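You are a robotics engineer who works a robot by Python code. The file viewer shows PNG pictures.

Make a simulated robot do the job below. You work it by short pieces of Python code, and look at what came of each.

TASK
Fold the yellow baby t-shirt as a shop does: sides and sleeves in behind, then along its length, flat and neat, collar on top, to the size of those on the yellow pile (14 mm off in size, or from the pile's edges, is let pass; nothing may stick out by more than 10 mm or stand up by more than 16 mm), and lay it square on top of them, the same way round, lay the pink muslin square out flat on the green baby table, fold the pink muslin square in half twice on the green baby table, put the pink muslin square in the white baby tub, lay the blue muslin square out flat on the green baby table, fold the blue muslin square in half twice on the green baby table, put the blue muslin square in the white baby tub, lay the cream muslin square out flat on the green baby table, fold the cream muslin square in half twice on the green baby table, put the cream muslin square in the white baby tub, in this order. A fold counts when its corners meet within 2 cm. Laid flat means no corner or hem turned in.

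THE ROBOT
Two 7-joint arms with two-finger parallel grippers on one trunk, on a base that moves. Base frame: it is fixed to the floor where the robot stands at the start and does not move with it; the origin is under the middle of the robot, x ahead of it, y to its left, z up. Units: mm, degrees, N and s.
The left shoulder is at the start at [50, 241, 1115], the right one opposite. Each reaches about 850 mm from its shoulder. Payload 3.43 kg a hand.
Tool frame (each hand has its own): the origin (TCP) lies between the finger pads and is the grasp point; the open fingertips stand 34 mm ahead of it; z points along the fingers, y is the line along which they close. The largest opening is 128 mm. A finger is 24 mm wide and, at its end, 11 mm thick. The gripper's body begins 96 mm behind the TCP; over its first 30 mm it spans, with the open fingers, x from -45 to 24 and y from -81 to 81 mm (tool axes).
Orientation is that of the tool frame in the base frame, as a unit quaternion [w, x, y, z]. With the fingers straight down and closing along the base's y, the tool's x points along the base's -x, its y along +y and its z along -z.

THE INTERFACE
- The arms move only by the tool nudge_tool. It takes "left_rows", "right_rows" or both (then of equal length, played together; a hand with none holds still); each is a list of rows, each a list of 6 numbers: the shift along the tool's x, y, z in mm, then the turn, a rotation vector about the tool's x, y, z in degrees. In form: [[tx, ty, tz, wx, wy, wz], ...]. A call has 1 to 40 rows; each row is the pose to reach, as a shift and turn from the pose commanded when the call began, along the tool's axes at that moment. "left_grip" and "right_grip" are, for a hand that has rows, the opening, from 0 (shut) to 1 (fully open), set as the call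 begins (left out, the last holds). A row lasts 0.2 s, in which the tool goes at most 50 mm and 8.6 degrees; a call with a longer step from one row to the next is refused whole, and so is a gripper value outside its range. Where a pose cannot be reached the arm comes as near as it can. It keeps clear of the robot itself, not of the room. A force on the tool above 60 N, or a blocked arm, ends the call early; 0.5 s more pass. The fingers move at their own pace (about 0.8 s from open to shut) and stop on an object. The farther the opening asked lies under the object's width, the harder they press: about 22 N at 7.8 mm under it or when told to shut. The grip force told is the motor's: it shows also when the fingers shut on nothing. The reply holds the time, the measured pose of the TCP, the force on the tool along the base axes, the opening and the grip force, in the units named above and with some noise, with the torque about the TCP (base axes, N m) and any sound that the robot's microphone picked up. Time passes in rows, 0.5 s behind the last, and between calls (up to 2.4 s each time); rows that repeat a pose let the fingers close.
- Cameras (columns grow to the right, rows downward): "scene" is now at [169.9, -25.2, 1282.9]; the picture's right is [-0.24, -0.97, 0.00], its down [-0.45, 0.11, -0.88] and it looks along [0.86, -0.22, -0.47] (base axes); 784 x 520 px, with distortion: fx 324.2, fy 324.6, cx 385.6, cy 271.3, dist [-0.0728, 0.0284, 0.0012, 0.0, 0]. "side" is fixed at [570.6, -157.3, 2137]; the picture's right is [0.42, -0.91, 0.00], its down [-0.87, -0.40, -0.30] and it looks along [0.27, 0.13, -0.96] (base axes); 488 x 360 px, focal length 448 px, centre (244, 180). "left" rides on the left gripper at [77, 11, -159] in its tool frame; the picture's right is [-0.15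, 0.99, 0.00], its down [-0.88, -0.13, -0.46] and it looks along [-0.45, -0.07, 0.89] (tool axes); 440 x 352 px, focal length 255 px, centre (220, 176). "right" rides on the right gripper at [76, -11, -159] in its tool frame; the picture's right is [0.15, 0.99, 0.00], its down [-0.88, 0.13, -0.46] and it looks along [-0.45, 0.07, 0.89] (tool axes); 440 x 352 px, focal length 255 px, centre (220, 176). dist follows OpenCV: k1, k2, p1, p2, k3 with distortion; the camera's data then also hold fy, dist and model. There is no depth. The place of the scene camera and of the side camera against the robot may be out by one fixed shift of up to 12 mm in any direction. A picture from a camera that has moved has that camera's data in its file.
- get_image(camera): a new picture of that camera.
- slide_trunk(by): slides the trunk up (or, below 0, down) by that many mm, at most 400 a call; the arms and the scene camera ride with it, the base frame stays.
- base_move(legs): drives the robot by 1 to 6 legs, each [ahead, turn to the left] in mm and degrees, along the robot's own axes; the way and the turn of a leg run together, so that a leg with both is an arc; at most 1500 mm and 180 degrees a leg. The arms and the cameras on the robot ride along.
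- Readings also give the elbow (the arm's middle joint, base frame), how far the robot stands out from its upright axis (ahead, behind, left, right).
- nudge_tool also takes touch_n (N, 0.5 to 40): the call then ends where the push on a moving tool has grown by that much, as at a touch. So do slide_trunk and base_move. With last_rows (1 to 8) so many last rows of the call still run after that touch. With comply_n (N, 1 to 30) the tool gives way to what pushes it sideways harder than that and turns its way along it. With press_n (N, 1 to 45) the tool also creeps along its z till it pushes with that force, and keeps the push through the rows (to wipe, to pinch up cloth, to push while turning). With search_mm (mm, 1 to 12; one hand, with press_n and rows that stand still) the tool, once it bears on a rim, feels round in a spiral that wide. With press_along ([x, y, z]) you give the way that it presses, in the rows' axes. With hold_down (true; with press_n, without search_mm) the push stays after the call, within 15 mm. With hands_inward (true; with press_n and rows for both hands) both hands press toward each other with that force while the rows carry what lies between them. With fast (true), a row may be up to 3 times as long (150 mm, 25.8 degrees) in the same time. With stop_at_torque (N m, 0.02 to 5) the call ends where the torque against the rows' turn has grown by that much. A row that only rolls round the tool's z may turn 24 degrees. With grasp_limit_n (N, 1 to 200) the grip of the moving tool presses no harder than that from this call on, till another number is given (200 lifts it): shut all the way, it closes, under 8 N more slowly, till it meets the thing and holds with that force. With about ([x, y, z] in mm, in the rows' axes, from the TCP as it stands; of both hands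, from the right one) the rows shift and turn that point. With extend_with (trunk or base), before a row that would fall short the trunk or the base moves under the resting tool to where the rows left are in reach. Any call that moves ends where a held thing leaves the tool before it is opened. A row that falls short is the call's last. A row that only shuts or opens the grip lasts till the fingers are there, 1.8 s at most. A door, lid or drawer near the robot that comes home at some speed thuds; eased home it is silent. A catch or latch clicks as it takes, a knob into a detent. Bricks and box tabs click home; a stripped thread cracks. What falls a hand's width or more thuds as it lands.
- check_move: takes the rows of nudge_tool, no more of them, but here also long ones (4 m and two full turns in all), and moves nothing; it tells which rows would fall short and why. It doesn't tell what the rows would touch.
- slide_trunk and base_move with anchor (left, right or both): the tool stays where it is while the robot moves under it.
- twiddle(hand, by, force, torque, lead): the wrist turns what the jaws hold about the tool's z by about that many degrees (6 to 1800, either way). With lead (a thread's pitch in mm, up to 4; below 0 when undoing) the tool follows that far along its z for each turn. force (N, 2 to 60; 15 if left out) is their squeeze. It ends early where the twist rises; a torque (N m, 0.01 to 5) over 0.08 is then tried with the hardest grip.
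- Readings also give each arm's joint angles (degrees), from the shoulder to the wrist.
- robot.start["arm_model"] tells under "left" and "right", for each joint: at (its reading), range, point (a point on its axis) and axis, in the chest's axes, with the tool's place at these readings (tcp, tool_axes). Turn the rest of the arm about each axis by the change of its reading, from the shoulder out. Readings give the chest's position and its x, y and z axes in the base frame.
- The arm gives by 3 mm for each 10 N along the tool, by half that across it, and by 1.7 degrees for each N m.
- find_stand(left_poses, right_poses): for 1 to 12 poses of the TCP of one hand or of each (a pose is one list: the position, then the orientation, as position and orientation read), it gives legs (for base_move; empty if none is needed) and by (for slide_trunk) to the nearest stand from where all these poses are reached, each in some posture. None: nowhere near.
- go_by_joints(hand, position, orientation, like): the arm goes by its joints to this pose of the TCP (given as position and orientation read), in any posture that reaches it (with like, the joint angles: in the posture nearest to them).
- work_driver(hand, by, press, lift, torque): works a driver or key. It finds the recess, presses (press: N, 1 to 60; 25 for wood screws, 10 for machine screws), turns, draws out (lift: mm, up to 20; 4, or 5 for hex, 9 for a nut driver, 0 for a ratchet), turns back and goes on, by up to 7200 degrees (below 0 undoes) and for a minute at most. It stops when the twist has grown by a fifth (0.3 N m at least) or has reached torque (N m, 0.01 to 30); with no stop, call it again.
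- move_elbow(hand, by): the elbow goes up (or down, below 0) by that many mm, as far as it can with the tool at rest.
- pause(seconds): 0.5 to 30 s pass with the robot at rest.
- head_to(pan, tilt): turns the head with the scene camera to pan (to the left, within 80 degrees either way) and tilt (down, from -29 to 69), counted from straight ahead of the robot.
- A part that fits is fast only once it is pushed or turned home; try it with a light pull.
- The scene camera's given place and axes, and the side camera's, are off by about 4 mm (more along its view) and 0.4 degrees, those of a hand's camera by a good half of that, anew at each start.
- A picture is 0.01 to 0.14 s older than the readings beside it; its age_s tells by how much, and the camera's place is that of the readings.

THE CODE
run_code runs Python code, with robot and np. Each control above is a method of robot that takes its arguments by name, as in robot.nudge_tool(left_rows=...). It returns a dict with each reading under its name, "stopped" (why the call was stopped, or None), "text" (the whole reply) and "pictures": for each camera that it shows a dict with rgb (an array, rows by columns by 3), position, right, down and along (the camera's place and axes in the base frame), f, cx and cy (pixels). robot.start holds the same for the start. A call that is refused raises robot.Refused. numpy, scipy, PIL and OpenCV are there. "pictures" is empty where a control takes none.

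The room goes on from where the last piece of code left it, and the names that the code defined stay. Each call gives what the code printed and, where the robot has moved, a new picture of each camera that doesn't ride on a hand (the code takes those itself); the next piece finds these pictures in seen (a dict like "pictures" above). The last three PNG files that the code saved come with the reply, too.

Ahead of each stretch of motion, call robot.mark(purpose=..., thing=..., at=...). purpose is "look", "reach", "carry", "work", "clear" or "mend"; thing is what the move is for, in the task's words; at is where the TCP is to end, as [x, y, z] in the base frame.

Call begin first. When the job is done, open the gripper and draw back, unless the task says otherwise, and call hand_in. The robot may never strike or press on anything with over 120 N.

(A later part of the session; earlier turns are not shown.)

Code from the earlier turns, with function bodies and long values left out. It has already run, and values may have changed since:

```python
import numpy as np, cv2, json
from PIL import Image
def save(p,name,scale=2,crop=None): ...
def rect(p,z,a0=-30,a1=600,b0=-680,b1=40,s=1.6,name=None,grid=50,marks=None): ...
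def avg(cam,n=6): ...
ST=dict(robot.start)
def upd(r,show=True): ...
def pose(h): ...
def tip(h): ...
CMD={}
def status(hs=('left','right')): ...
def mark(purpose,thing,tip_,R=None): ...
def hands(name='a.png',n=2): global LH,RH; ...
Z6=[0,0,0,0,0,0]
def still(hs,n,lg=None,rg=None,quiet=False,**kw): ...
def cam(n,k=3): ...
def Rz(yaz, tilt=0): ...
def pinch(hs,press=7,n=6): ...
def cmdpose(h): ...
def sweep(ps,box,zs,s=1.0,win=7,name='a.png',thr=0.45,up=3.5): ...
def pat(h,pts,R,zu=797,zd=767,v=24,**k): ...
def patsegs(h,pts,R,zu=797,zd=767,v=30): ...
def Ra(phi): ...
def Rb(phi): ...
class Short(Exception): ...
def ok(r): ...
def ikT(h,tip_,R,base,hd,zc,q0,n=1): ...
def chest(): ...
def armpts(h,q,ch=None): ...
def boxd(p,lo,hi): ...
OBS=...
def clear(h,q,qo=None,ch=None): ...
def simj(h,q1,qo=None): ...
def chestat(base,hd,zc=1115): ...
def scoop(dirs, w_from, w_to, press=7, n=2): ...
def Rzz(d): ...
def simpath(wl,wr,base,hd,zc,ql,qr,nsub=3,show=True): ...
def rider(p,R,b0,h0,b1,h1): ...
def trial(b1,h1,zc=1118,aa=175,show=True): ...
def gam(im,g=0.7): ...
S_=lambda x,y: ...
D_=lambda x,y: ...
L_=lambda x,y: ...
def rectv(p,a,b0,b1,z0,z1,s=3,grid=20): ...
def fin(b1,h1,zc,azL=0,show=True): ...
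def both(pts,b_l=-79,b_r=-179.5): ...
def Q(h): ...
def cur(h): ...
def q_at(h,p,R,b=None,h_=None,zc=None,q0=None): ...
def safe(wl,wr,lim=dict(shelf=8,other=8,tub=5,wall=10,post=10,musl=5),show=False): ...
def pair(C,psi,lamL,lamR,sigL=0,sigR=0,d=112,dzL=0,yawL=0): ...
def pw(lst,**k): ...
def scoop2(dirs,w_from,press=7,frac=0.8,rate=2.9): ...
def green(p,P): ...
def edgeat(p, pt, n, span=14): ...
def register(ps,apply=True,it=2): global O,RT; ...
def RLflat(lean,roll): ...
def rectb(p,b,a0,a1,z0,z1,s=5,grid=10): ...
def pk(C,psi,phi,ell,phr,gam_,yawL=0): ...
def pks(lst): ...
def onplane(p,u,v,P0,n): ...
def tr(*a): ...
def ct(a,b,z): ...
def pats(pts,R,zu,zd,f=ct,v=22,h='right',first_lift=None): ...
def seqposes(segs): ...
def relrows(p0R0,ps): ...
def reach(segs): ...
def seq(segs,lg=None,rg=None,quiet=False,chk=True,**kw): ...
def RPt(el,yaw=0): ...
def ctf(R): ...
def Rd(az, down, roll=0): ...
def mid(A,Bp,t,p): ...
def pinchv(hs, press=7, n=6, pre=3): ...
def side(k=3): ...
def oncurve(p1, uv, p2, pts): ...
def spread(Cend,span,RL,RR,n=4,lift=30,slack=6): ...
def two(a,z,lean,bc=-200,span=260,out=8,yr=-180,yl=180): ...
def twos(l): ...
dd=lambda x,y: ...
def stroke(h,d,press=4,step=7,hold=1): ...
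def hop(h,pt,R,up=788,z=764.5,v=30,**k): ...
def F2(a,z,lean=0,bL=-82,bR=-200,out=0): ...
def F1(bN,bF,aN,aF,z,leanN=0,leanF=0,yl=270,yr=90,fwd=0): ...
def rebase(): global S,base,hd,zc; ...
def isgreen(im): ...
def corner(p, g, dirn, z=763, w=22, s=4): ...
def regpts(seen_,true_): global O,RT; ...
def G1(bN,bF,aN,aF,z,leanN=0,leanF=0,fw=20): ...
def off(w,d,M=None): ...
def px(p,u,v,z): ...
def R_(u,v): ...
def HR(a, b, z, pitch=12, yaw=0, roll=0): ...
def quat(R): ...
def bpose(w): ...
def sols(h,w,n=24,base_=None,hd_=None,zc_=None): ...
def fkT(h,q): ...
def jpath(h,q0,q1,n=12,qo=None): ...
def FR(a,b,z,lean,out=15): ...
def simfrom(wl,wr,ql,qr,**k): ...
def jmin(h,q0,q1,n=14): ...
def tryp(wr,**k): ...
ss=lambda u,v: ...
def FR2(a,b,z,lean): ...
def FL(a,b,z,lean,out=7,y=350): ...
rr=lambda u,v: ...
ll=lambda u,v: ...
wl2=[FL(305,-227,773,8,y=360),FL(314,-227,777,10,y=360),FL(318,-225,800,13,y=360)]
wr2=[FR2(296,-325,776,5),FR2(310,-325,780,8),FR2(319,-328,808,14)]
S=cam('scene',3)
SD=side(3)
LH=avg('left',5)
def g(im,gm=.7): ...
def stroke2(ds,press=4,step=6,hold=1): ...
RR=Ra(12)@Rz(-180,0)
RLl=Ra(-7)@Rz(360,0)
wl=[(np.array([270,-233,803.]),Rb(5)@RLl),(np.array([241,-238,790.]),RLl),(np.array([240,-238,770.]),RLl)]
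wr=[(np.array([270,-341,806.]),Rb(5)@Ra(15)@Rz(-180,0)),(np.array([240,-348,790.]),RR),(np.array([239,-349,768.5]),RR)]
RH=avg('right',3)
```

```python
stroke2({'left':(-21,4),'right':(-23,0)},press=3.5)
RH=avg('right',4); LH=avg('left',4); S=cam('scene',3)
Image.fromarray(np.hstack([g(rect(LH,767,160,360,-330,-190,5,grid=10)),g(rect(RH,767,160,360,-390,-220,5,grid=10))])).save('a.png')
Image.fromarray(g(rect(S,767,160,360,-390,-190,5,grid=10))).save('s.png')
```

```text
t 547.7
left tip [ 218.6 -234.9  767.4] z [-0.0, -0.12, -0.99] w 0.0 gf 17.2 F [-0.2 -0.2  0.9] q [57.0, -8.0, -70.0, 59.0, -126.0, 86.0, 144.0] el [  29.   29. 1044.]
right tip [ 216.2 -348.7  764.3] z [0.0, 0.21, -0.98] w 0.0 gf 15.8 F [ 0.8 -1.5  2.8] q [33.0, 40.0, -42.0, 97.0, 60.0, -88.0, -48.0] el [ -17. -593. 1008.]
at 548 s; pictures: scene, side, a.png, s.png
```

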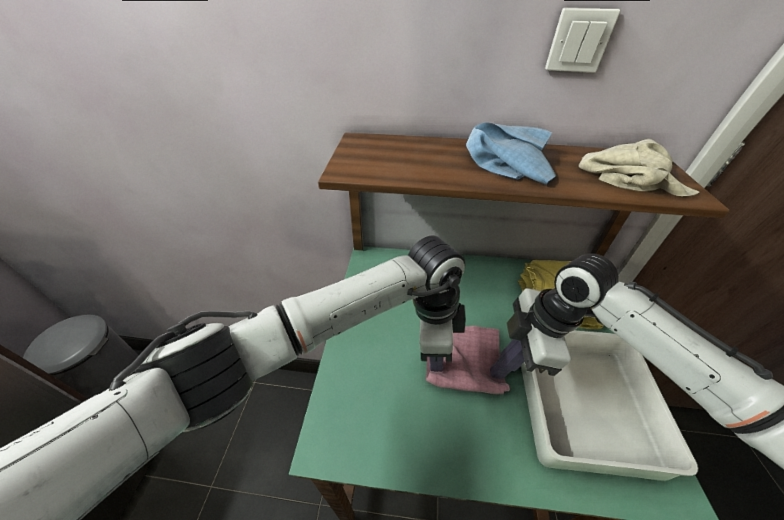

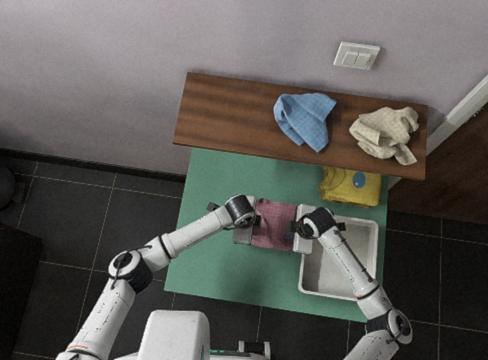

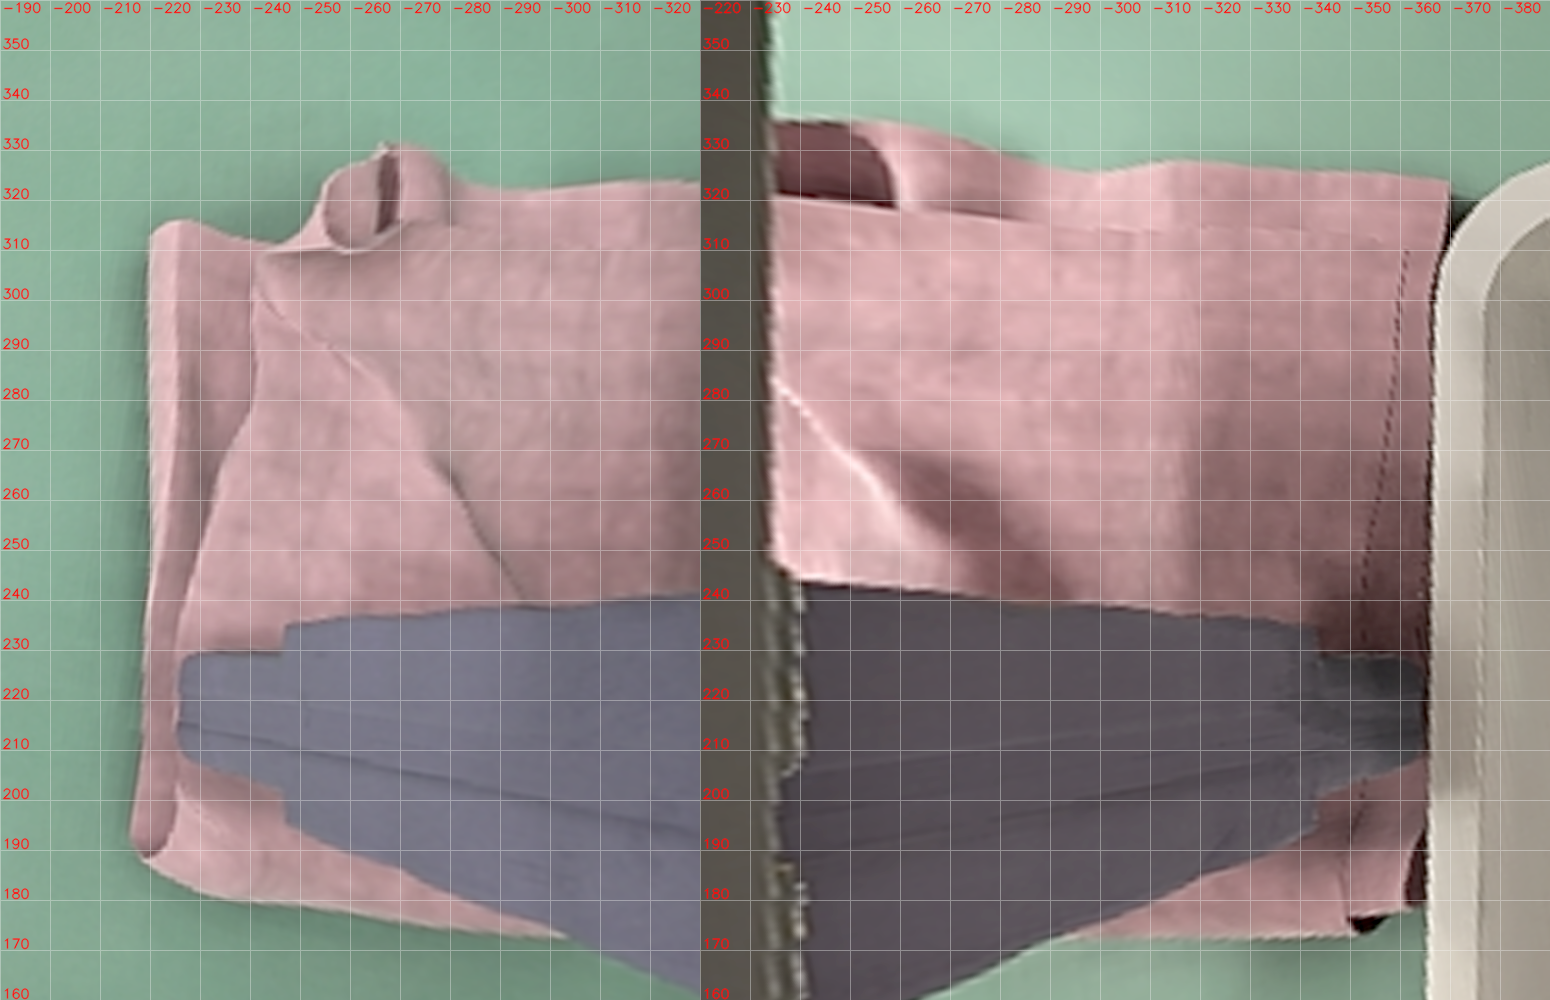

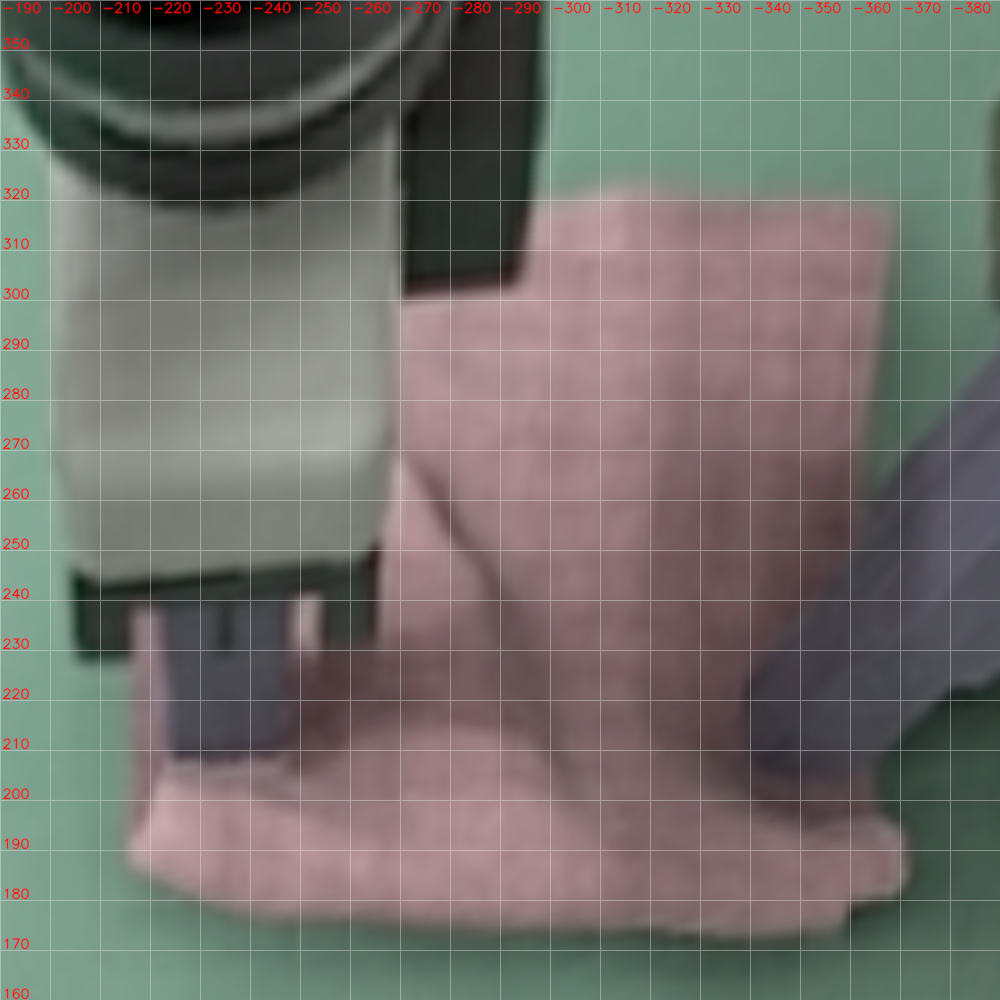

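```python
mark('mend','pink muslin square',(211,-347,765),RR)
stroke2({'left':(-4,5),'right':(-5,2)},press=3.5,step=3)
L0=cur('left'); Rn=cur('right'); RP=Ra(4)@Rz(-180,0)
wl=[off(L0,(0,0,22)),(np.array([190,-170,850.]),Ra(-7)@Rz(330,0)),(np.array([130,-80,900.]),Rz(290,0))]
wr=[off(Rn,(0,0,22)),(np.array([208,-335,815.]),Ra(10)@Rz(-180,0)),(np.array([195,-305,815.]),RP)]
safe(wl,wr,show=True); mark('clear','pink muslin square',wr[-1][0],RP)
seq([dict(left=wl,right=wr,v=30,w=7)])
RH=avg('right',4); S=cam('scene',4); SD=side(4)
Image.fromarray(np.hstack([g(rect(SD,767,160,350,-390,-200,4.5,grid=10)),g(rect(S,767,160,350,-390,-200,4.5,grid=10))])).save('s.png')
Image.fromarray(g(rect(RH,767,160,350,-390,-200,5,grid=10))).save('a.png')
```

```text
t 549.1
left tip [ 214.5 -230.8  763.5] z [-0.0, -0.12, -0.99] w 0.0 gf 16.6 F [ 0.8 -1.1  2.8] q [56.0, -6.0, -71.0, 61.0, -126.0, 86.0, 144.0] el [  27.   36. 1039.]
right tip [ 211.1 -347.6  764.3] z [0.0, 0.21, -0.98] w 0.0 gf 15.7 F [ 0.7 -0.8  3.9] q [32.0, 41.0, -42.0, 98.0, 59.0, -88.0, -47.0] el [ -19. -595. 1007.]
0 0.0 e 0.0 0.0 [  69   -4  -92   61 -105   74  150] [ 44  48 -60  98  68 -78 -42] [86, 129, 31, 0, 273, 285, 87, 66]
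0 1.0 e 0.0 0.0 [  72   -3  -93   63 -102   75  152] [ 61  52 -79 100  77 -71 -38] [85, 125, 33, 22, 273, 285, 102, 66]
1 1.0 e 0.0 0.0 [ 84  11 -98  85 -93  74 128] [ 68  51 -84 103  79 -74 -33] [85, 127, 45, 51, 280, 266, 133, 106]
2 1.0 e 0.0 0.0 [  96   24 -103  108  -88   78   96] [ 73  43 -91 104  77 -77 -22] [100, 140, 75, 52, 293, 298, 162, 131]
{'shelf': 85.0, 'musl': 125.0, 'tub': 31.0, 'table': 0.0, 'wall': 273.0, 'post': 266.0, 'pile': 87.0, 'other': 66.0}
t 552.2 rows 13
left tip [130.1 -79.4 899.3] z [0.0, -0.0, -1.0] w 0.0 gf 17.1 F [-0.4 -0.7  0.5] q [72.0, 25.0, -77.0, 108.0, -104.0, 100.0, 94.0] el [  30.  202. 1123.]
right tip [ 194.4 -304.   814.8] z [-0.0, 0.07, -1.0] w 0.0 gf 15.5 F [-0.7  0.   0.5] q [41.0, 33.0, -48.0, 104.0, 55.0, -103.0, -33.0] el [  19. -556. 1012.]
at 552 s; pictures: scene, side, s.png, a.png
```

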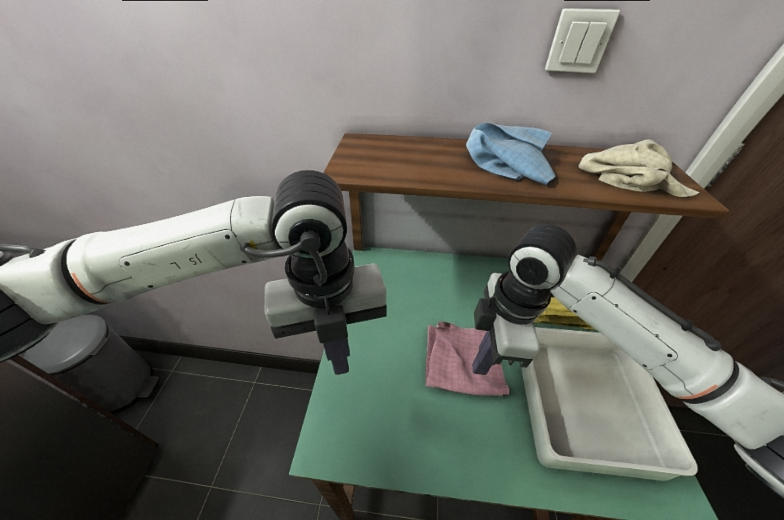

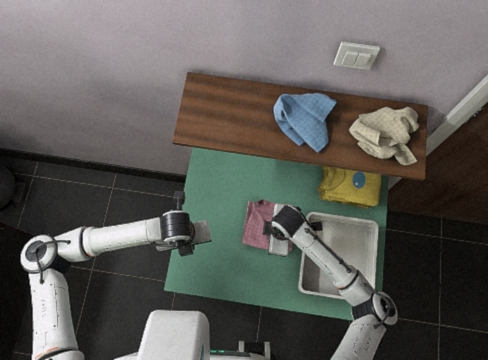

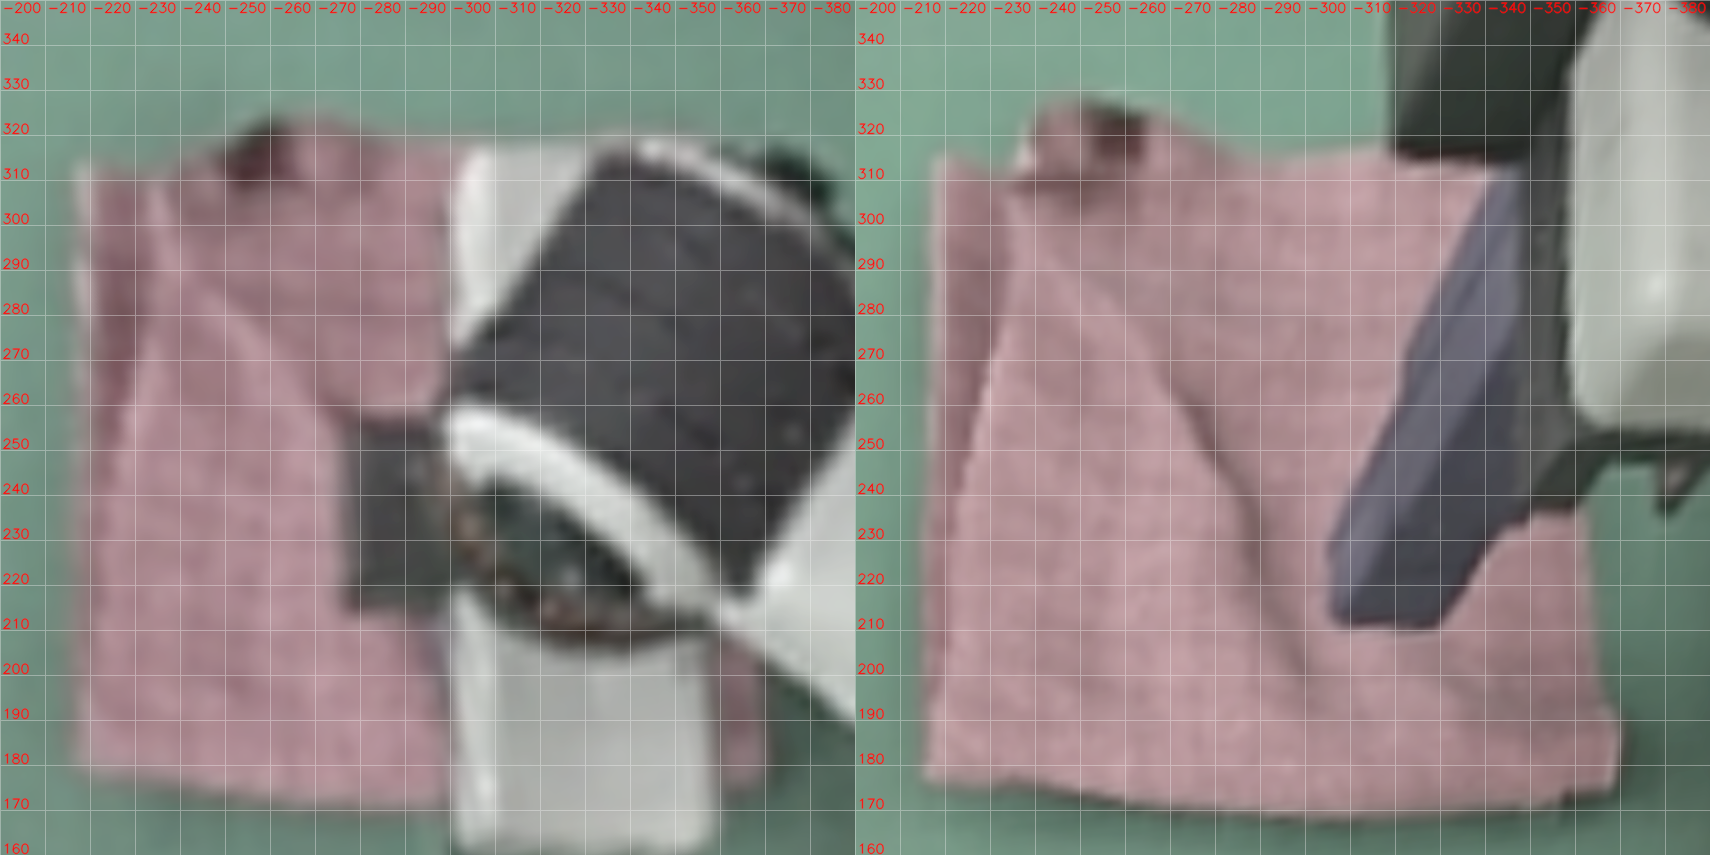

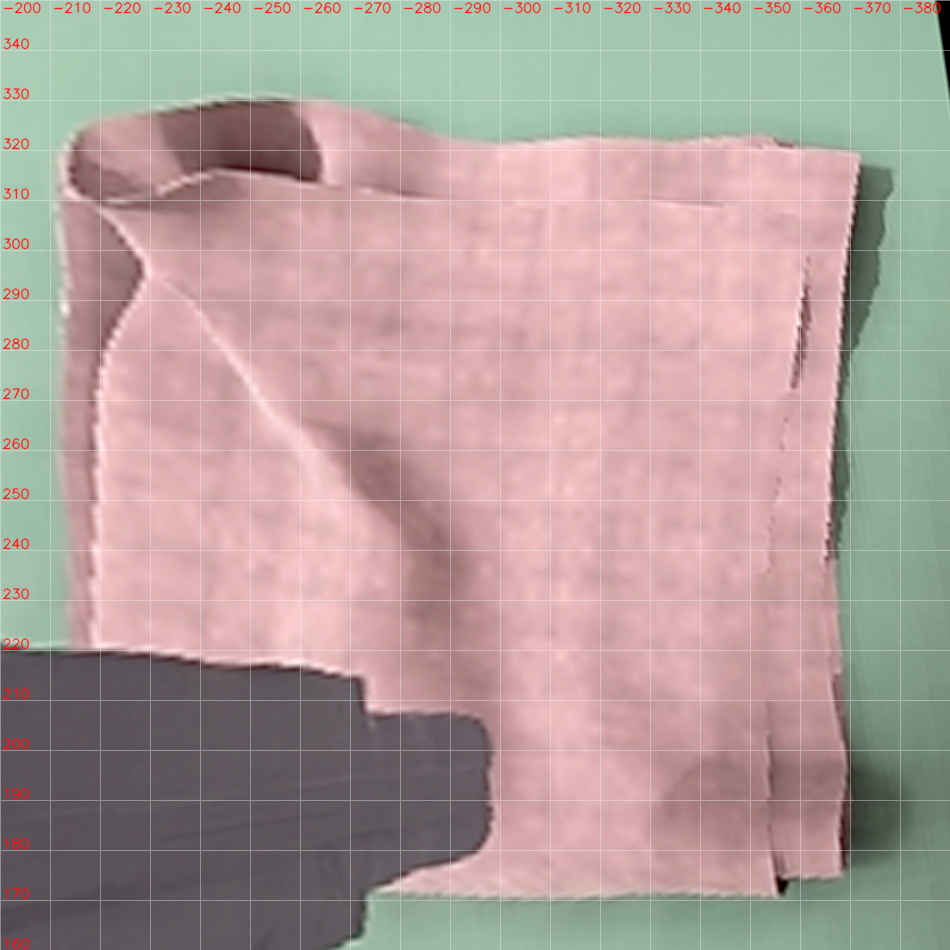

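```python
Rq=Rb(12)@Ra(2)@Rz(-180,0)
wr=[(np.array([285,-325,805.]),Rb(8)@Ra(3)@Rz(-180,0)),(np.array([322,-331,788.]),Rq),(np.array([326,-332,767.5]),Rq)]
safe(None,wr,show=True); mark('mend','pink muslin square',(326,-322,766),Rq)
seq([dict(right=wr,v=28,w=5)],quiet=True)
stroke('right',(0,11),press=3.5,step=4)
RH=avg('right',4); Image.fromarray(g(rect(RH,767,260,350,-390,-290,9,grid=10))).save('a.png')
```

```text
0 0.0 e 0.0 0.0 [  95   25 -102  108  -89   79   96] [ 53  40 -65 104  65 -93 -27] [101, 141, 76, 52, 294, 297, 163, 130]
0 1.0 e 0.0 0.0 [  96   25 -103  108  -88   78   96] [ 70  40 -86  91  69 -74 -32] [48, 87, 55, 40, 222, 297, 97, 168]
1 1.0 e 0.0 0.0 [  96   25 -103  108  -88   78   96] [ 67  37 -83  84  63 -72 -35] [33, 70, 51, 21, 194, 297, 85, 177]
2 1.0 e 0.0 0.0 [  96   25 -103  108  -88   78   96] [ 63  36 -81  81  61 -71 -37] [32, 71, 51, 1, 190, 297, 84, 178]
{'shelf': 32.0, 'musl': 70.0, 'tub': 51.0, 'table': 1.0, 'wall': 190.0, 'post': 297.0, 'pile': 84.0, 'other': 130.0}
t 555.5
right tip [ 326.4 -322.4  764.5] z [0.21, 0.03, -0.98] w 0.0 gf 15.4 F [ 0.8 -2.4  3.9] q [46.0, 28.0, -52.0, 80.0, 43.0, -84.0, -47.0] el [  41. -525. 1018.]
at 556 s; pictures: scene, side, a.png
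```

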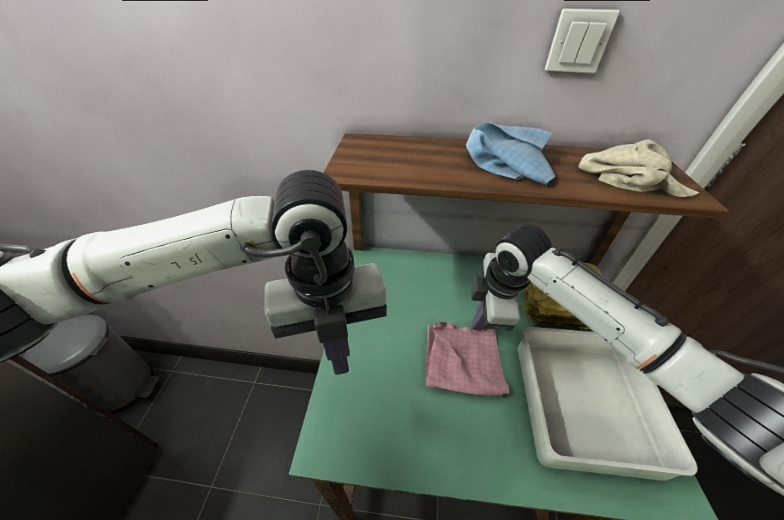

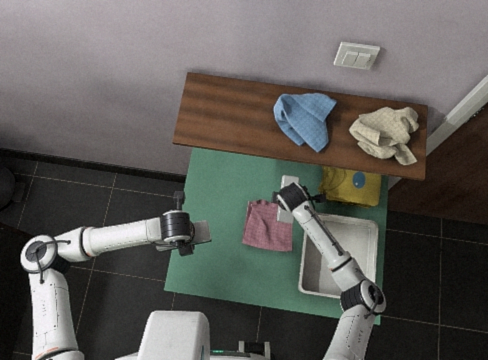

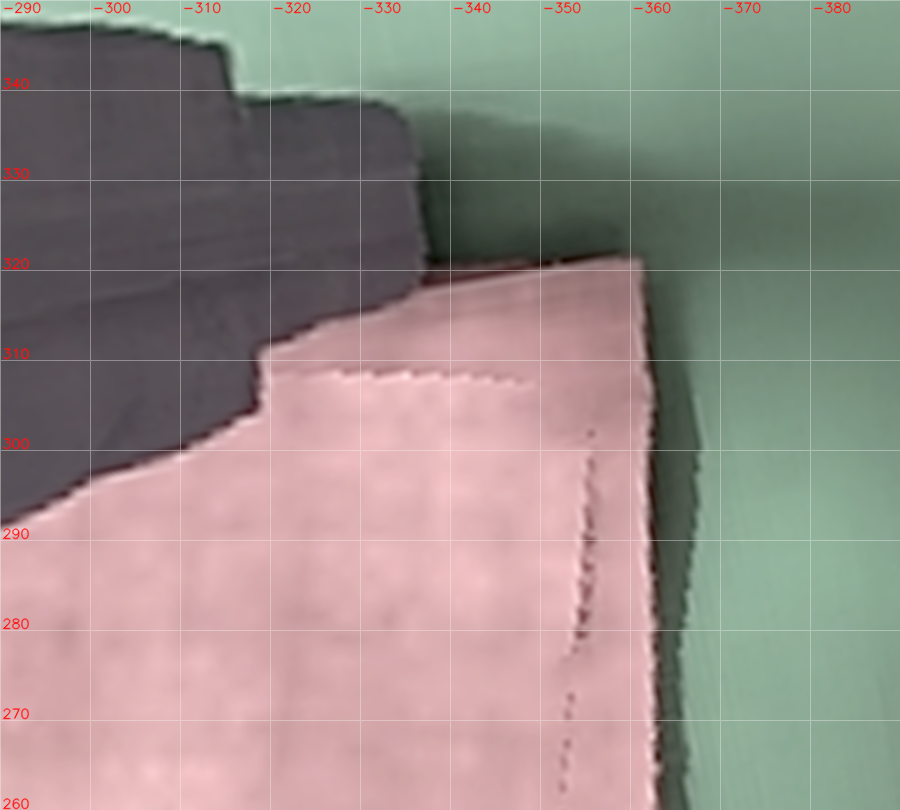

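```python
Rn=cur('right'); RP=Rb(2)@Rz(-180,0)
wr=[off(Rn,(0,0,22)),(np.array([270,-312,818.]),Rb(7)@Rz(-180,0))]
safe(None,wr); mark('clear','pink muslin square',wr[-1][0],RP)
seq([dict(right=wr,v=26,w=5)],quiet=True)
wr=[(np.array([200,-302,812.]),RP),(np.array([181,-300,792.]),RP)]
mark('reach','pink muslin square',(180,-300,766),RP)
seq([dict(right=wr,v=22,w=5)],rg=34)
RH=avg('right',4); S=cam('scene',4)
Image.fromarray(np.hstack([g(rect(RH,767,150,350,-390,-200,4.5,grid=10)),g(rect(S,767,150,350,-390,-200,4.5,grid=10))])).save('s.png')
```

```text
{'shelf': 30.0, 'musl': 66.0, 'tub': 60.0, 'table': 0.0, 'wall': 190.0, 'post': 298.0, 'pile': 94.0, 'other': 139.0}
t 558.8 rows 7
right tip [ 179.9 -298.9  791.3] z [0.03, 0.0, -1.0] w 34.0 gf 0.1 F [-0.  -1.1  0.8] q [41.0, 33.0, -55.0, 106.0, 51.0, -101.0, -28.0] el [  19. -554. 1011.]
at 559 s; pictures: scene, side, s.png
```

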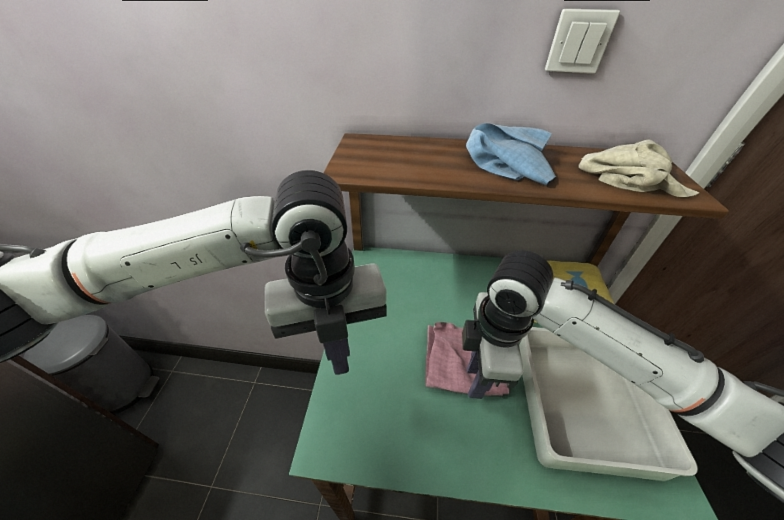

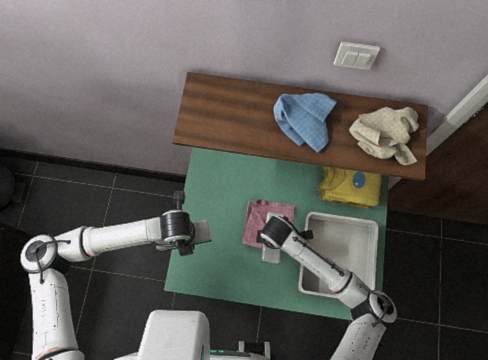

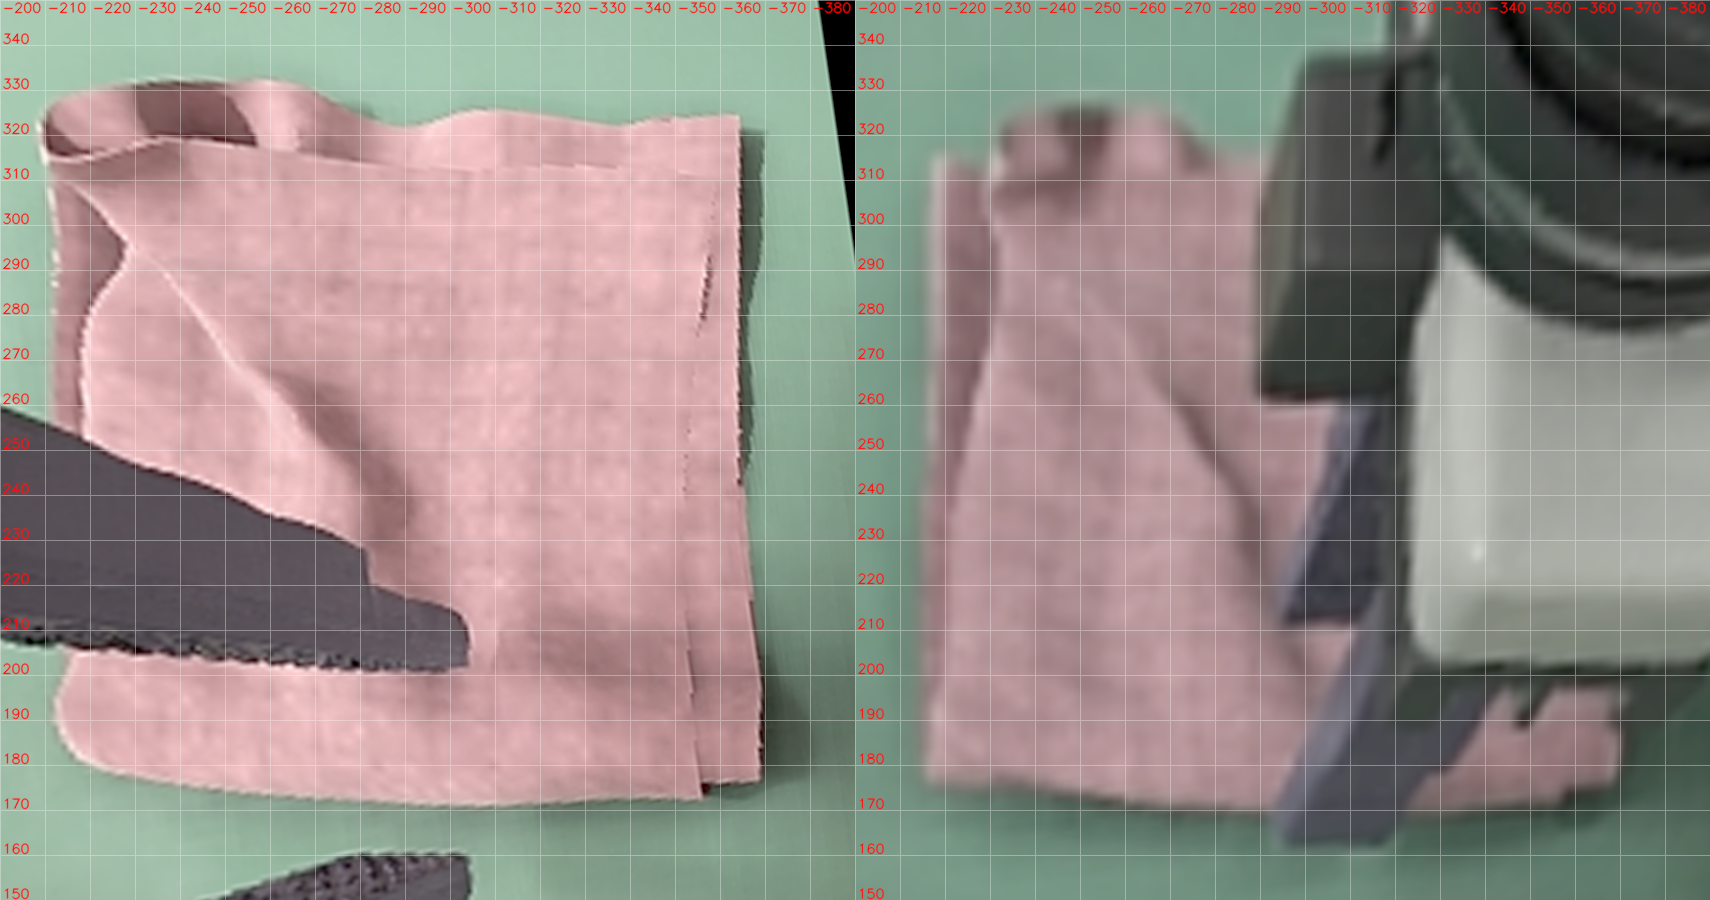

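```python
seq([dict(right=[(np.array([181,-300,766.]),RP)],v=14)],quiet=True)
still(['right'],3,press_n=7,quiet=True); print(tip('right'))
scoop2({'right':(1,0,0)},34,press=7,frac=0.85)
if ST['right_grip_force']<15 if 'right_grip_force' in ST else False: print('weak')
print({k:v for k,v in ST.items() if 'right' in k and ('grip' in k or 'open' in k)})
RH=avg('right',4); Image.fromarray(g(cv2.resize(RH['rgb'][40:250,80:300],None,fx=5,fy=5,interpolation=cv2.INTER_CUBIC))).save('a.png')
```

```text
['left_mean force: [-0.19, -0.38, 1.99]', 'right_mean force: [-0.67, -1.67, 3.13]']
[ 181.9 -300.2  761.4]
took 3.0
right tip [ 194.5 -300.   761.9] z [0.03, 0.0, -1.0] w 9.4 gf 21.9 F [-6.  -1.3  7.4] q [40.0, 32.0, -56.0, 100.0, 49.0, -96.0, -32.0] el [  17. -549. 1006.]
{'right_grip_force': 21.9}
at 564 s; pictures: scene, side, a.png
```

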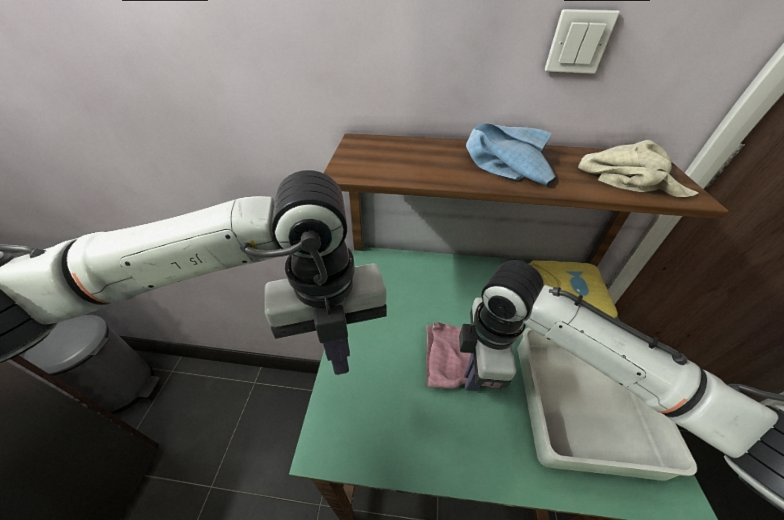

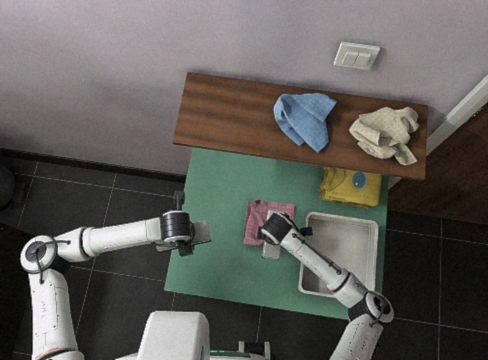

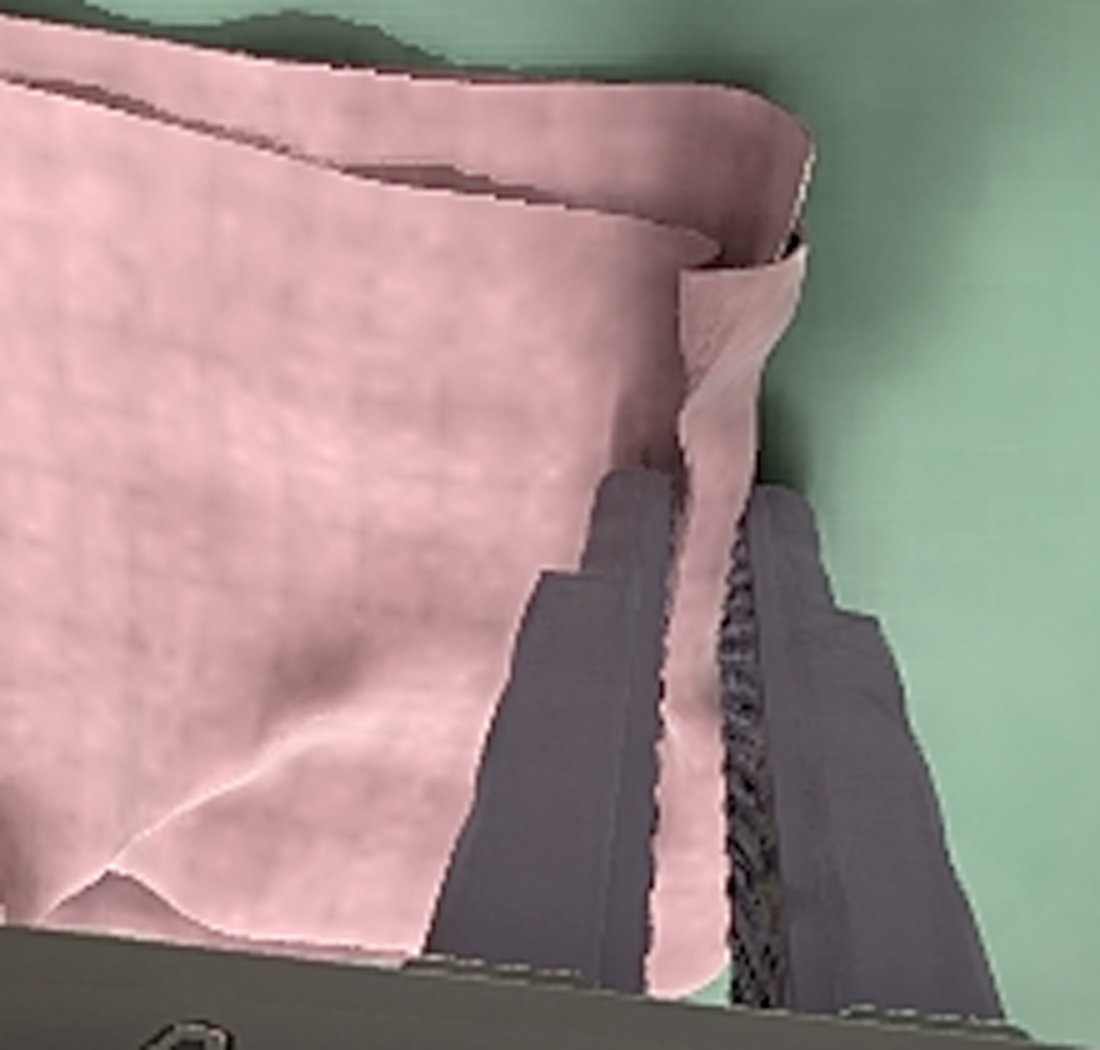

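```python
RT_=Rb(8)@Ra(3)@Rz(-180,0)
wr=[(np.array([196,-300,785.]),RP),(np.array([214,-301,850.]),RP),(np.array([226,-305,925.]),Rb(6)@Rz(-180,0))]
wr2=[(np.array([230,-350,985.]),RT_),(np.array([238,-450,992.]),RT_),(np.array([248,-514,965.]),RT_),(np.array([250,-516,915.]),RT_),(np.array([215,-516,870.]),RT_),(np.array([160,-516,815.]),RT_),(np.array([118,-516,778.]),RT_)]
safe(None,wr+wr2,show=True); print(reach([dict(right=wr+wr2)]))
mark('carry','pink muslin square',(118,-516,778),RT_)
seq([dict(right=wr,v=20,w=5)])
RH=avg('right',3); S=cam('scene',3); save(RH,'a.png',2.5); save(S,'s.png',6,(400,250,560,420))
```

```text
0 0.0 e 0.0 0.0 [  95   25 -102  108  -89   79   96] [ 55  37 -76 100  60 -85 -24] [115, 153, 80, 0, 298, 298, 145, 111]
0 1.0 e 0.0 0.0 [  96   25 -103  108  -88   78   96] [ 71  39 -93 102  70 -78 -18] [113, 149, 80, 22, 297, 298, 156, 111]
1 1.0 e 0.0 0.0 [  96   25 -103  108  -88   78   96] [ 82  39 -96 102  80 -80 -20] [76, 116, 82, 87, 279, 298, 156, 117]
2 1.0 e 0.0 0.0 [  96   25 -103  108  -88   78   96] [ 94  41 -98 106  86 -83 -18] [71, 106, 122, 138, 276, 298, 173, 121]
3 1.0 e 0.0 0.0 [  96   25 -103  108  -88   78   96] [101  52 -95 110  92 -85 -25] [87, 107, 157, 138, 277, 298, 190, 172]
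4 1.0 e 0.0 0.0 [  96   25 -103  108  -88   78   96] [ 99  66 -91 108  92 -88 -41] [85, 99, 162, 138, 269, 298, 181, 270]
5 1.0 e 0.0 0.0 [  96   25 -103  108  -88   78   96] [ 90  72 -86 104  89 -86 -53] [61, 89, 135, 138, 259, 298, 152, 332]
6 1.0 e 0.0 0.0 [  96   25 -103  108  -88   78   96] [ 79  72 -81 103  84 -81 -53] [52, 88, 85, 138, 257, 298, 109, 335]
7 1.0 e 0.0 0.0 [  96   25 -103  108  -88   78   96] [ 64  76 -74 110  79 -76 -50] [94, 129, 40, 105, 292, 298, 111, 329]
8 1.0 e 0.0 0.0 [  96   25 -103  108  -88   78   96] [ 41  81 -62 118  70 -68 -45] [116, 195, 0, 50, 320, 298, 158, 326]
9 1.0 e 0.0 0.0 [  96   25 -103  108  -88   78   96] [ 23  84 -54 123  63 -60 -41] [116, 238, 0, 13, 320, 298, 190, 330]
{'shelf': 52.0, 'musl': 87.0, 'tub': 0.0, 'table': 0.0, 'wall': 257.0, 'post': 298.0, 'pile': 106.0, 'other': 111.0}
0 0.0 e 0.0 0.0 [  95   25 -102  108  -89   79   96] [ 55  37 -76 100  60 -85 -24] [115, 153, 80, 0, 298, 298, 145, 111]
0 1.0 e 0.0 0.0 [  96   25 -103  108  -88   78   96] [ 71  39 -93 102  70 -78 -18] [113, 149, 80, 22, 297, 298, 156, 111]
1 1.0 e 0.0 0.0 [  96   25 -103  108  -88   78   96] [ 82  39 -96 102  80 -80 -20] [76, 116, 82, 87, 279, 298, 156, 117]
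2 1.0 e 0.0 0.0 [  96   25 -103  108  -88   78   96] [ 94  41 -98 106  86 -83 -18] [71, 106, 122, 138, 276, 298, 173, 121]
3 1.0 e 0.0 0.0 [  96   25 -103  108  -88   78   96] [101  52 -95 110  92 -85 -25] [87, 107, 157, 138, 277, 298, 190, 172]
4 1.0 e 0.0 0.0 [  96   25 -103  108  -88   78   96] [ 99  66 -91 108  92 -88 -41] [85, 99, 162, 138, 269, 298, 181, 270]
5 1.0 e 0.0 0.0 [  96   25 -103  108  -88   78   96] [ 90  72 -86 104  89 -86 -53] [61, 89, 135, 138, 259, 298, 152, 332]
6 1.0 e 0.0 0.0 [  96   25 -103  108  -88   78   96] [ 79  72 -81 103  84 -81 -53] [52, 88, 85, 138, 257, 298, 109, 335]
7 1.0 e 0.0 0.0 [  96   25 -103  108  -88   78   96] [ 64  76 -74 110  79 -76 -50] [94, 129, 40, 105, 292, 298, 111, 329]
8 1.0 e 0.0 0.0 [  96   25 -103  108  -88   78   96] [ 41  81 -62 118  70 -68 -45] [116, 195, 0, 50, 320, 298, 158, 326]
9 1.0 e 0.0 0.0 [  96   25 -103  108  -88   78   96] [ 23  84 -54 123  63 -60 -41] [116, 238, 0, 13, 320, 298, 190, 330]
{'shelf': 52.0, 'musl': 87.0, 'tub': 0.0, 'table': 0.0, 'wall': 257.0, 'post': 298.0, 'pile': 106.0, 'other': 111.0}
Traceback (most recent call last):
  File "code262", line 4, in <module>
    safe(None,wr+wr2,show=True); print(reach([dict(right=wr+wr2)]))
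    ~~~~^^^^^^^^^^^^^^^^^^^^^^^
  File "code88", line 11, in safe
    if bad: print('\n'.join(txt)); raise Short('clearance '+str(bad))
                                   ^^^^^^^^^^^^^^^^^^^^^^^^^^^^^^^^^^
Short: clearance ['tub']
at 564 s; pictures: none, as the robot has not moved
```

```python
TUBW=[((52,-410,762),(290,-392,827)),((52,-620,762),(290,-602,827)),((52,-620,762),(70,-392,827)),((272,-620,762),(290,-392,827)),((52,-620,700),(290,-392,760))]
def clear(h,q,qo=None,ch=None):
    p,r=armpts(h,q,ch); out={k:float((boxd(p,*b)-r).min().round()) for k,b in OBS.items()}
    out['tub']=float(min((boxd(p,*b)-r).min() for b in TUBW).round())
    o='left' if h=='right' else 'right'
    p2,r2=armpts(o,ST[o+'_joint angles'] if qo is None else qo,ch)
    out['other']=float((np.linalg.norm(p[:,None]-p2[None],axis=2)-r[:,None]-r2[None]).min().round()); return out
safe(None,wr+wr2); print(reach([dict(right=wr+wr2)]))
mark('carry','pink muslin square',(118,-516,778),RT_)
seq([dict(right=wr,v=20,w=5)])
RH=avg('right',3); S=cam('scene',3); save(RH,'a.png',2.5); save(S,'s.png',6,(400,250,560,420))
```

```text
{'shelf': 52.0, 'musl': 87.0, 'tub': 15.0, 'table': 0.0, 'wall': 257.0, 'post': 298.0, 'pile': 106.0, 'other': 111.0}
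(21, 'every row is in reach')
t 566.6 rows 11
right tip [ 227.3 -305.3  924.9] z [0.11, -0.0, -0.99] w 8.8 gf 22.1 F [ 0.2 -1.3 -0.4] q [69.0, 38.0, -66.0, 106.0, 71.0, -103.0, -22.0] el [  77. -570. 1121.]
at 567 s; pictures: scene, side, a.png, s.png
```

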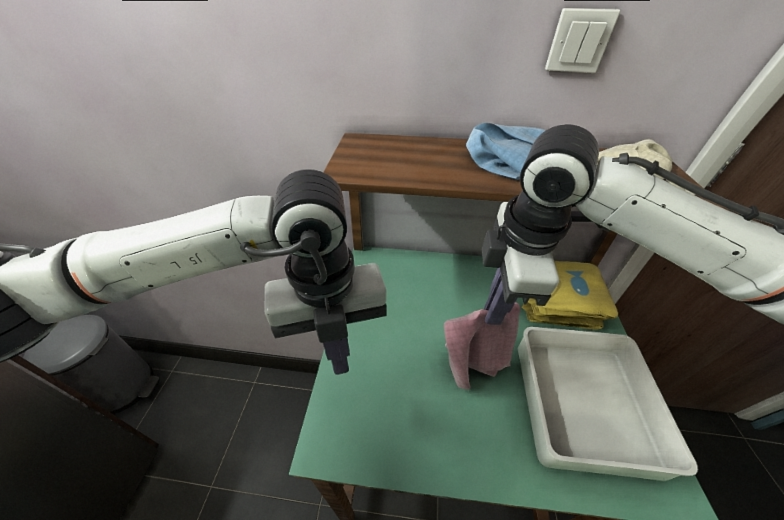

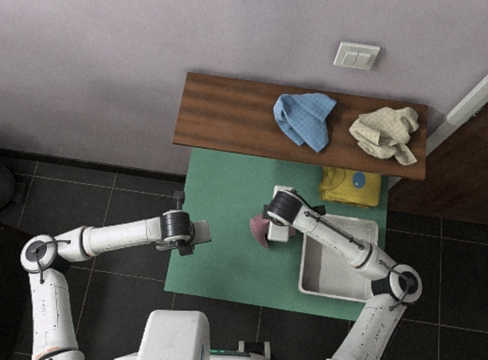

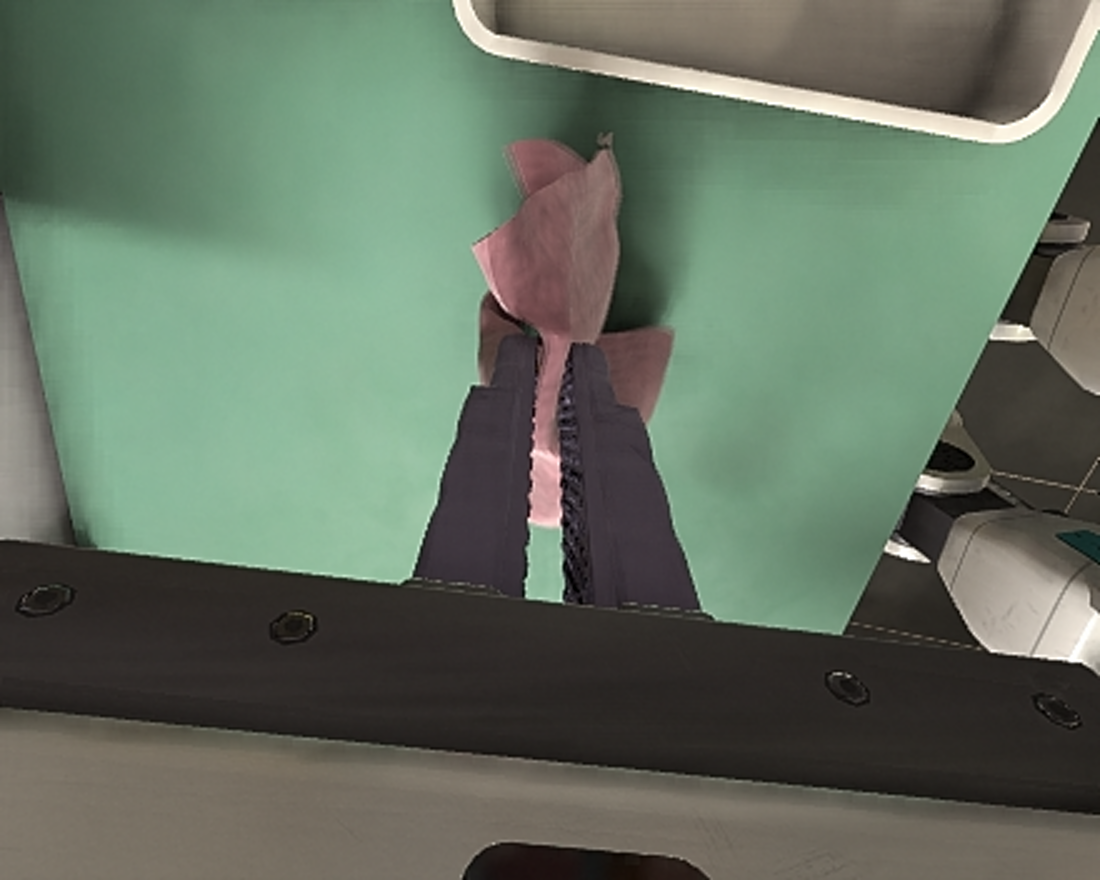

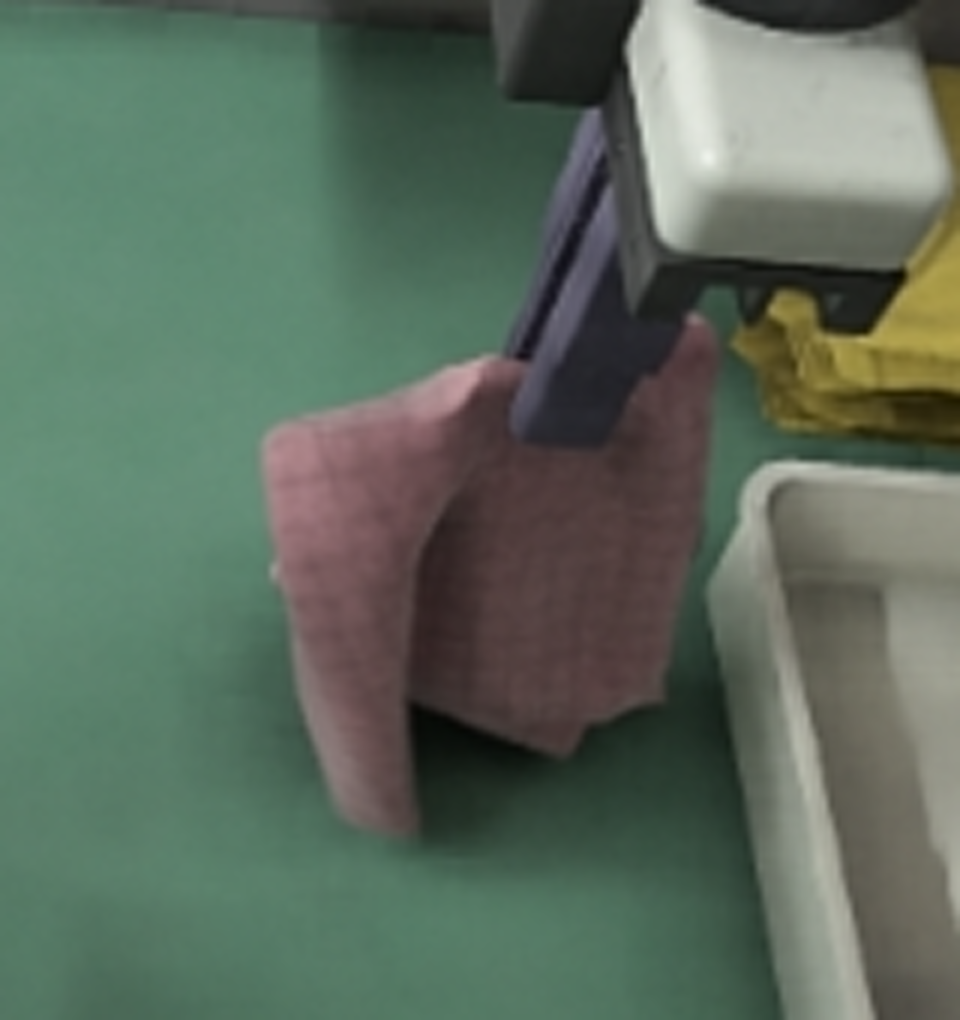

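```python
RH=avg('right',4); LH=avg('left',3); SD=side(4); S=cam('scene',4)
Image.fromarray(g(cv2.resize(RH['rgb'][40:220,170:290],None,fx=6,fy=6,interpolation=cv2.INTER_CUBIC))).save('a.png'); save(LH,'b.png',2); save(SD,'s.png',10,(235,195,310,265))
```

```text
at 567 s; pictures: a.png, b.png, s.png
```

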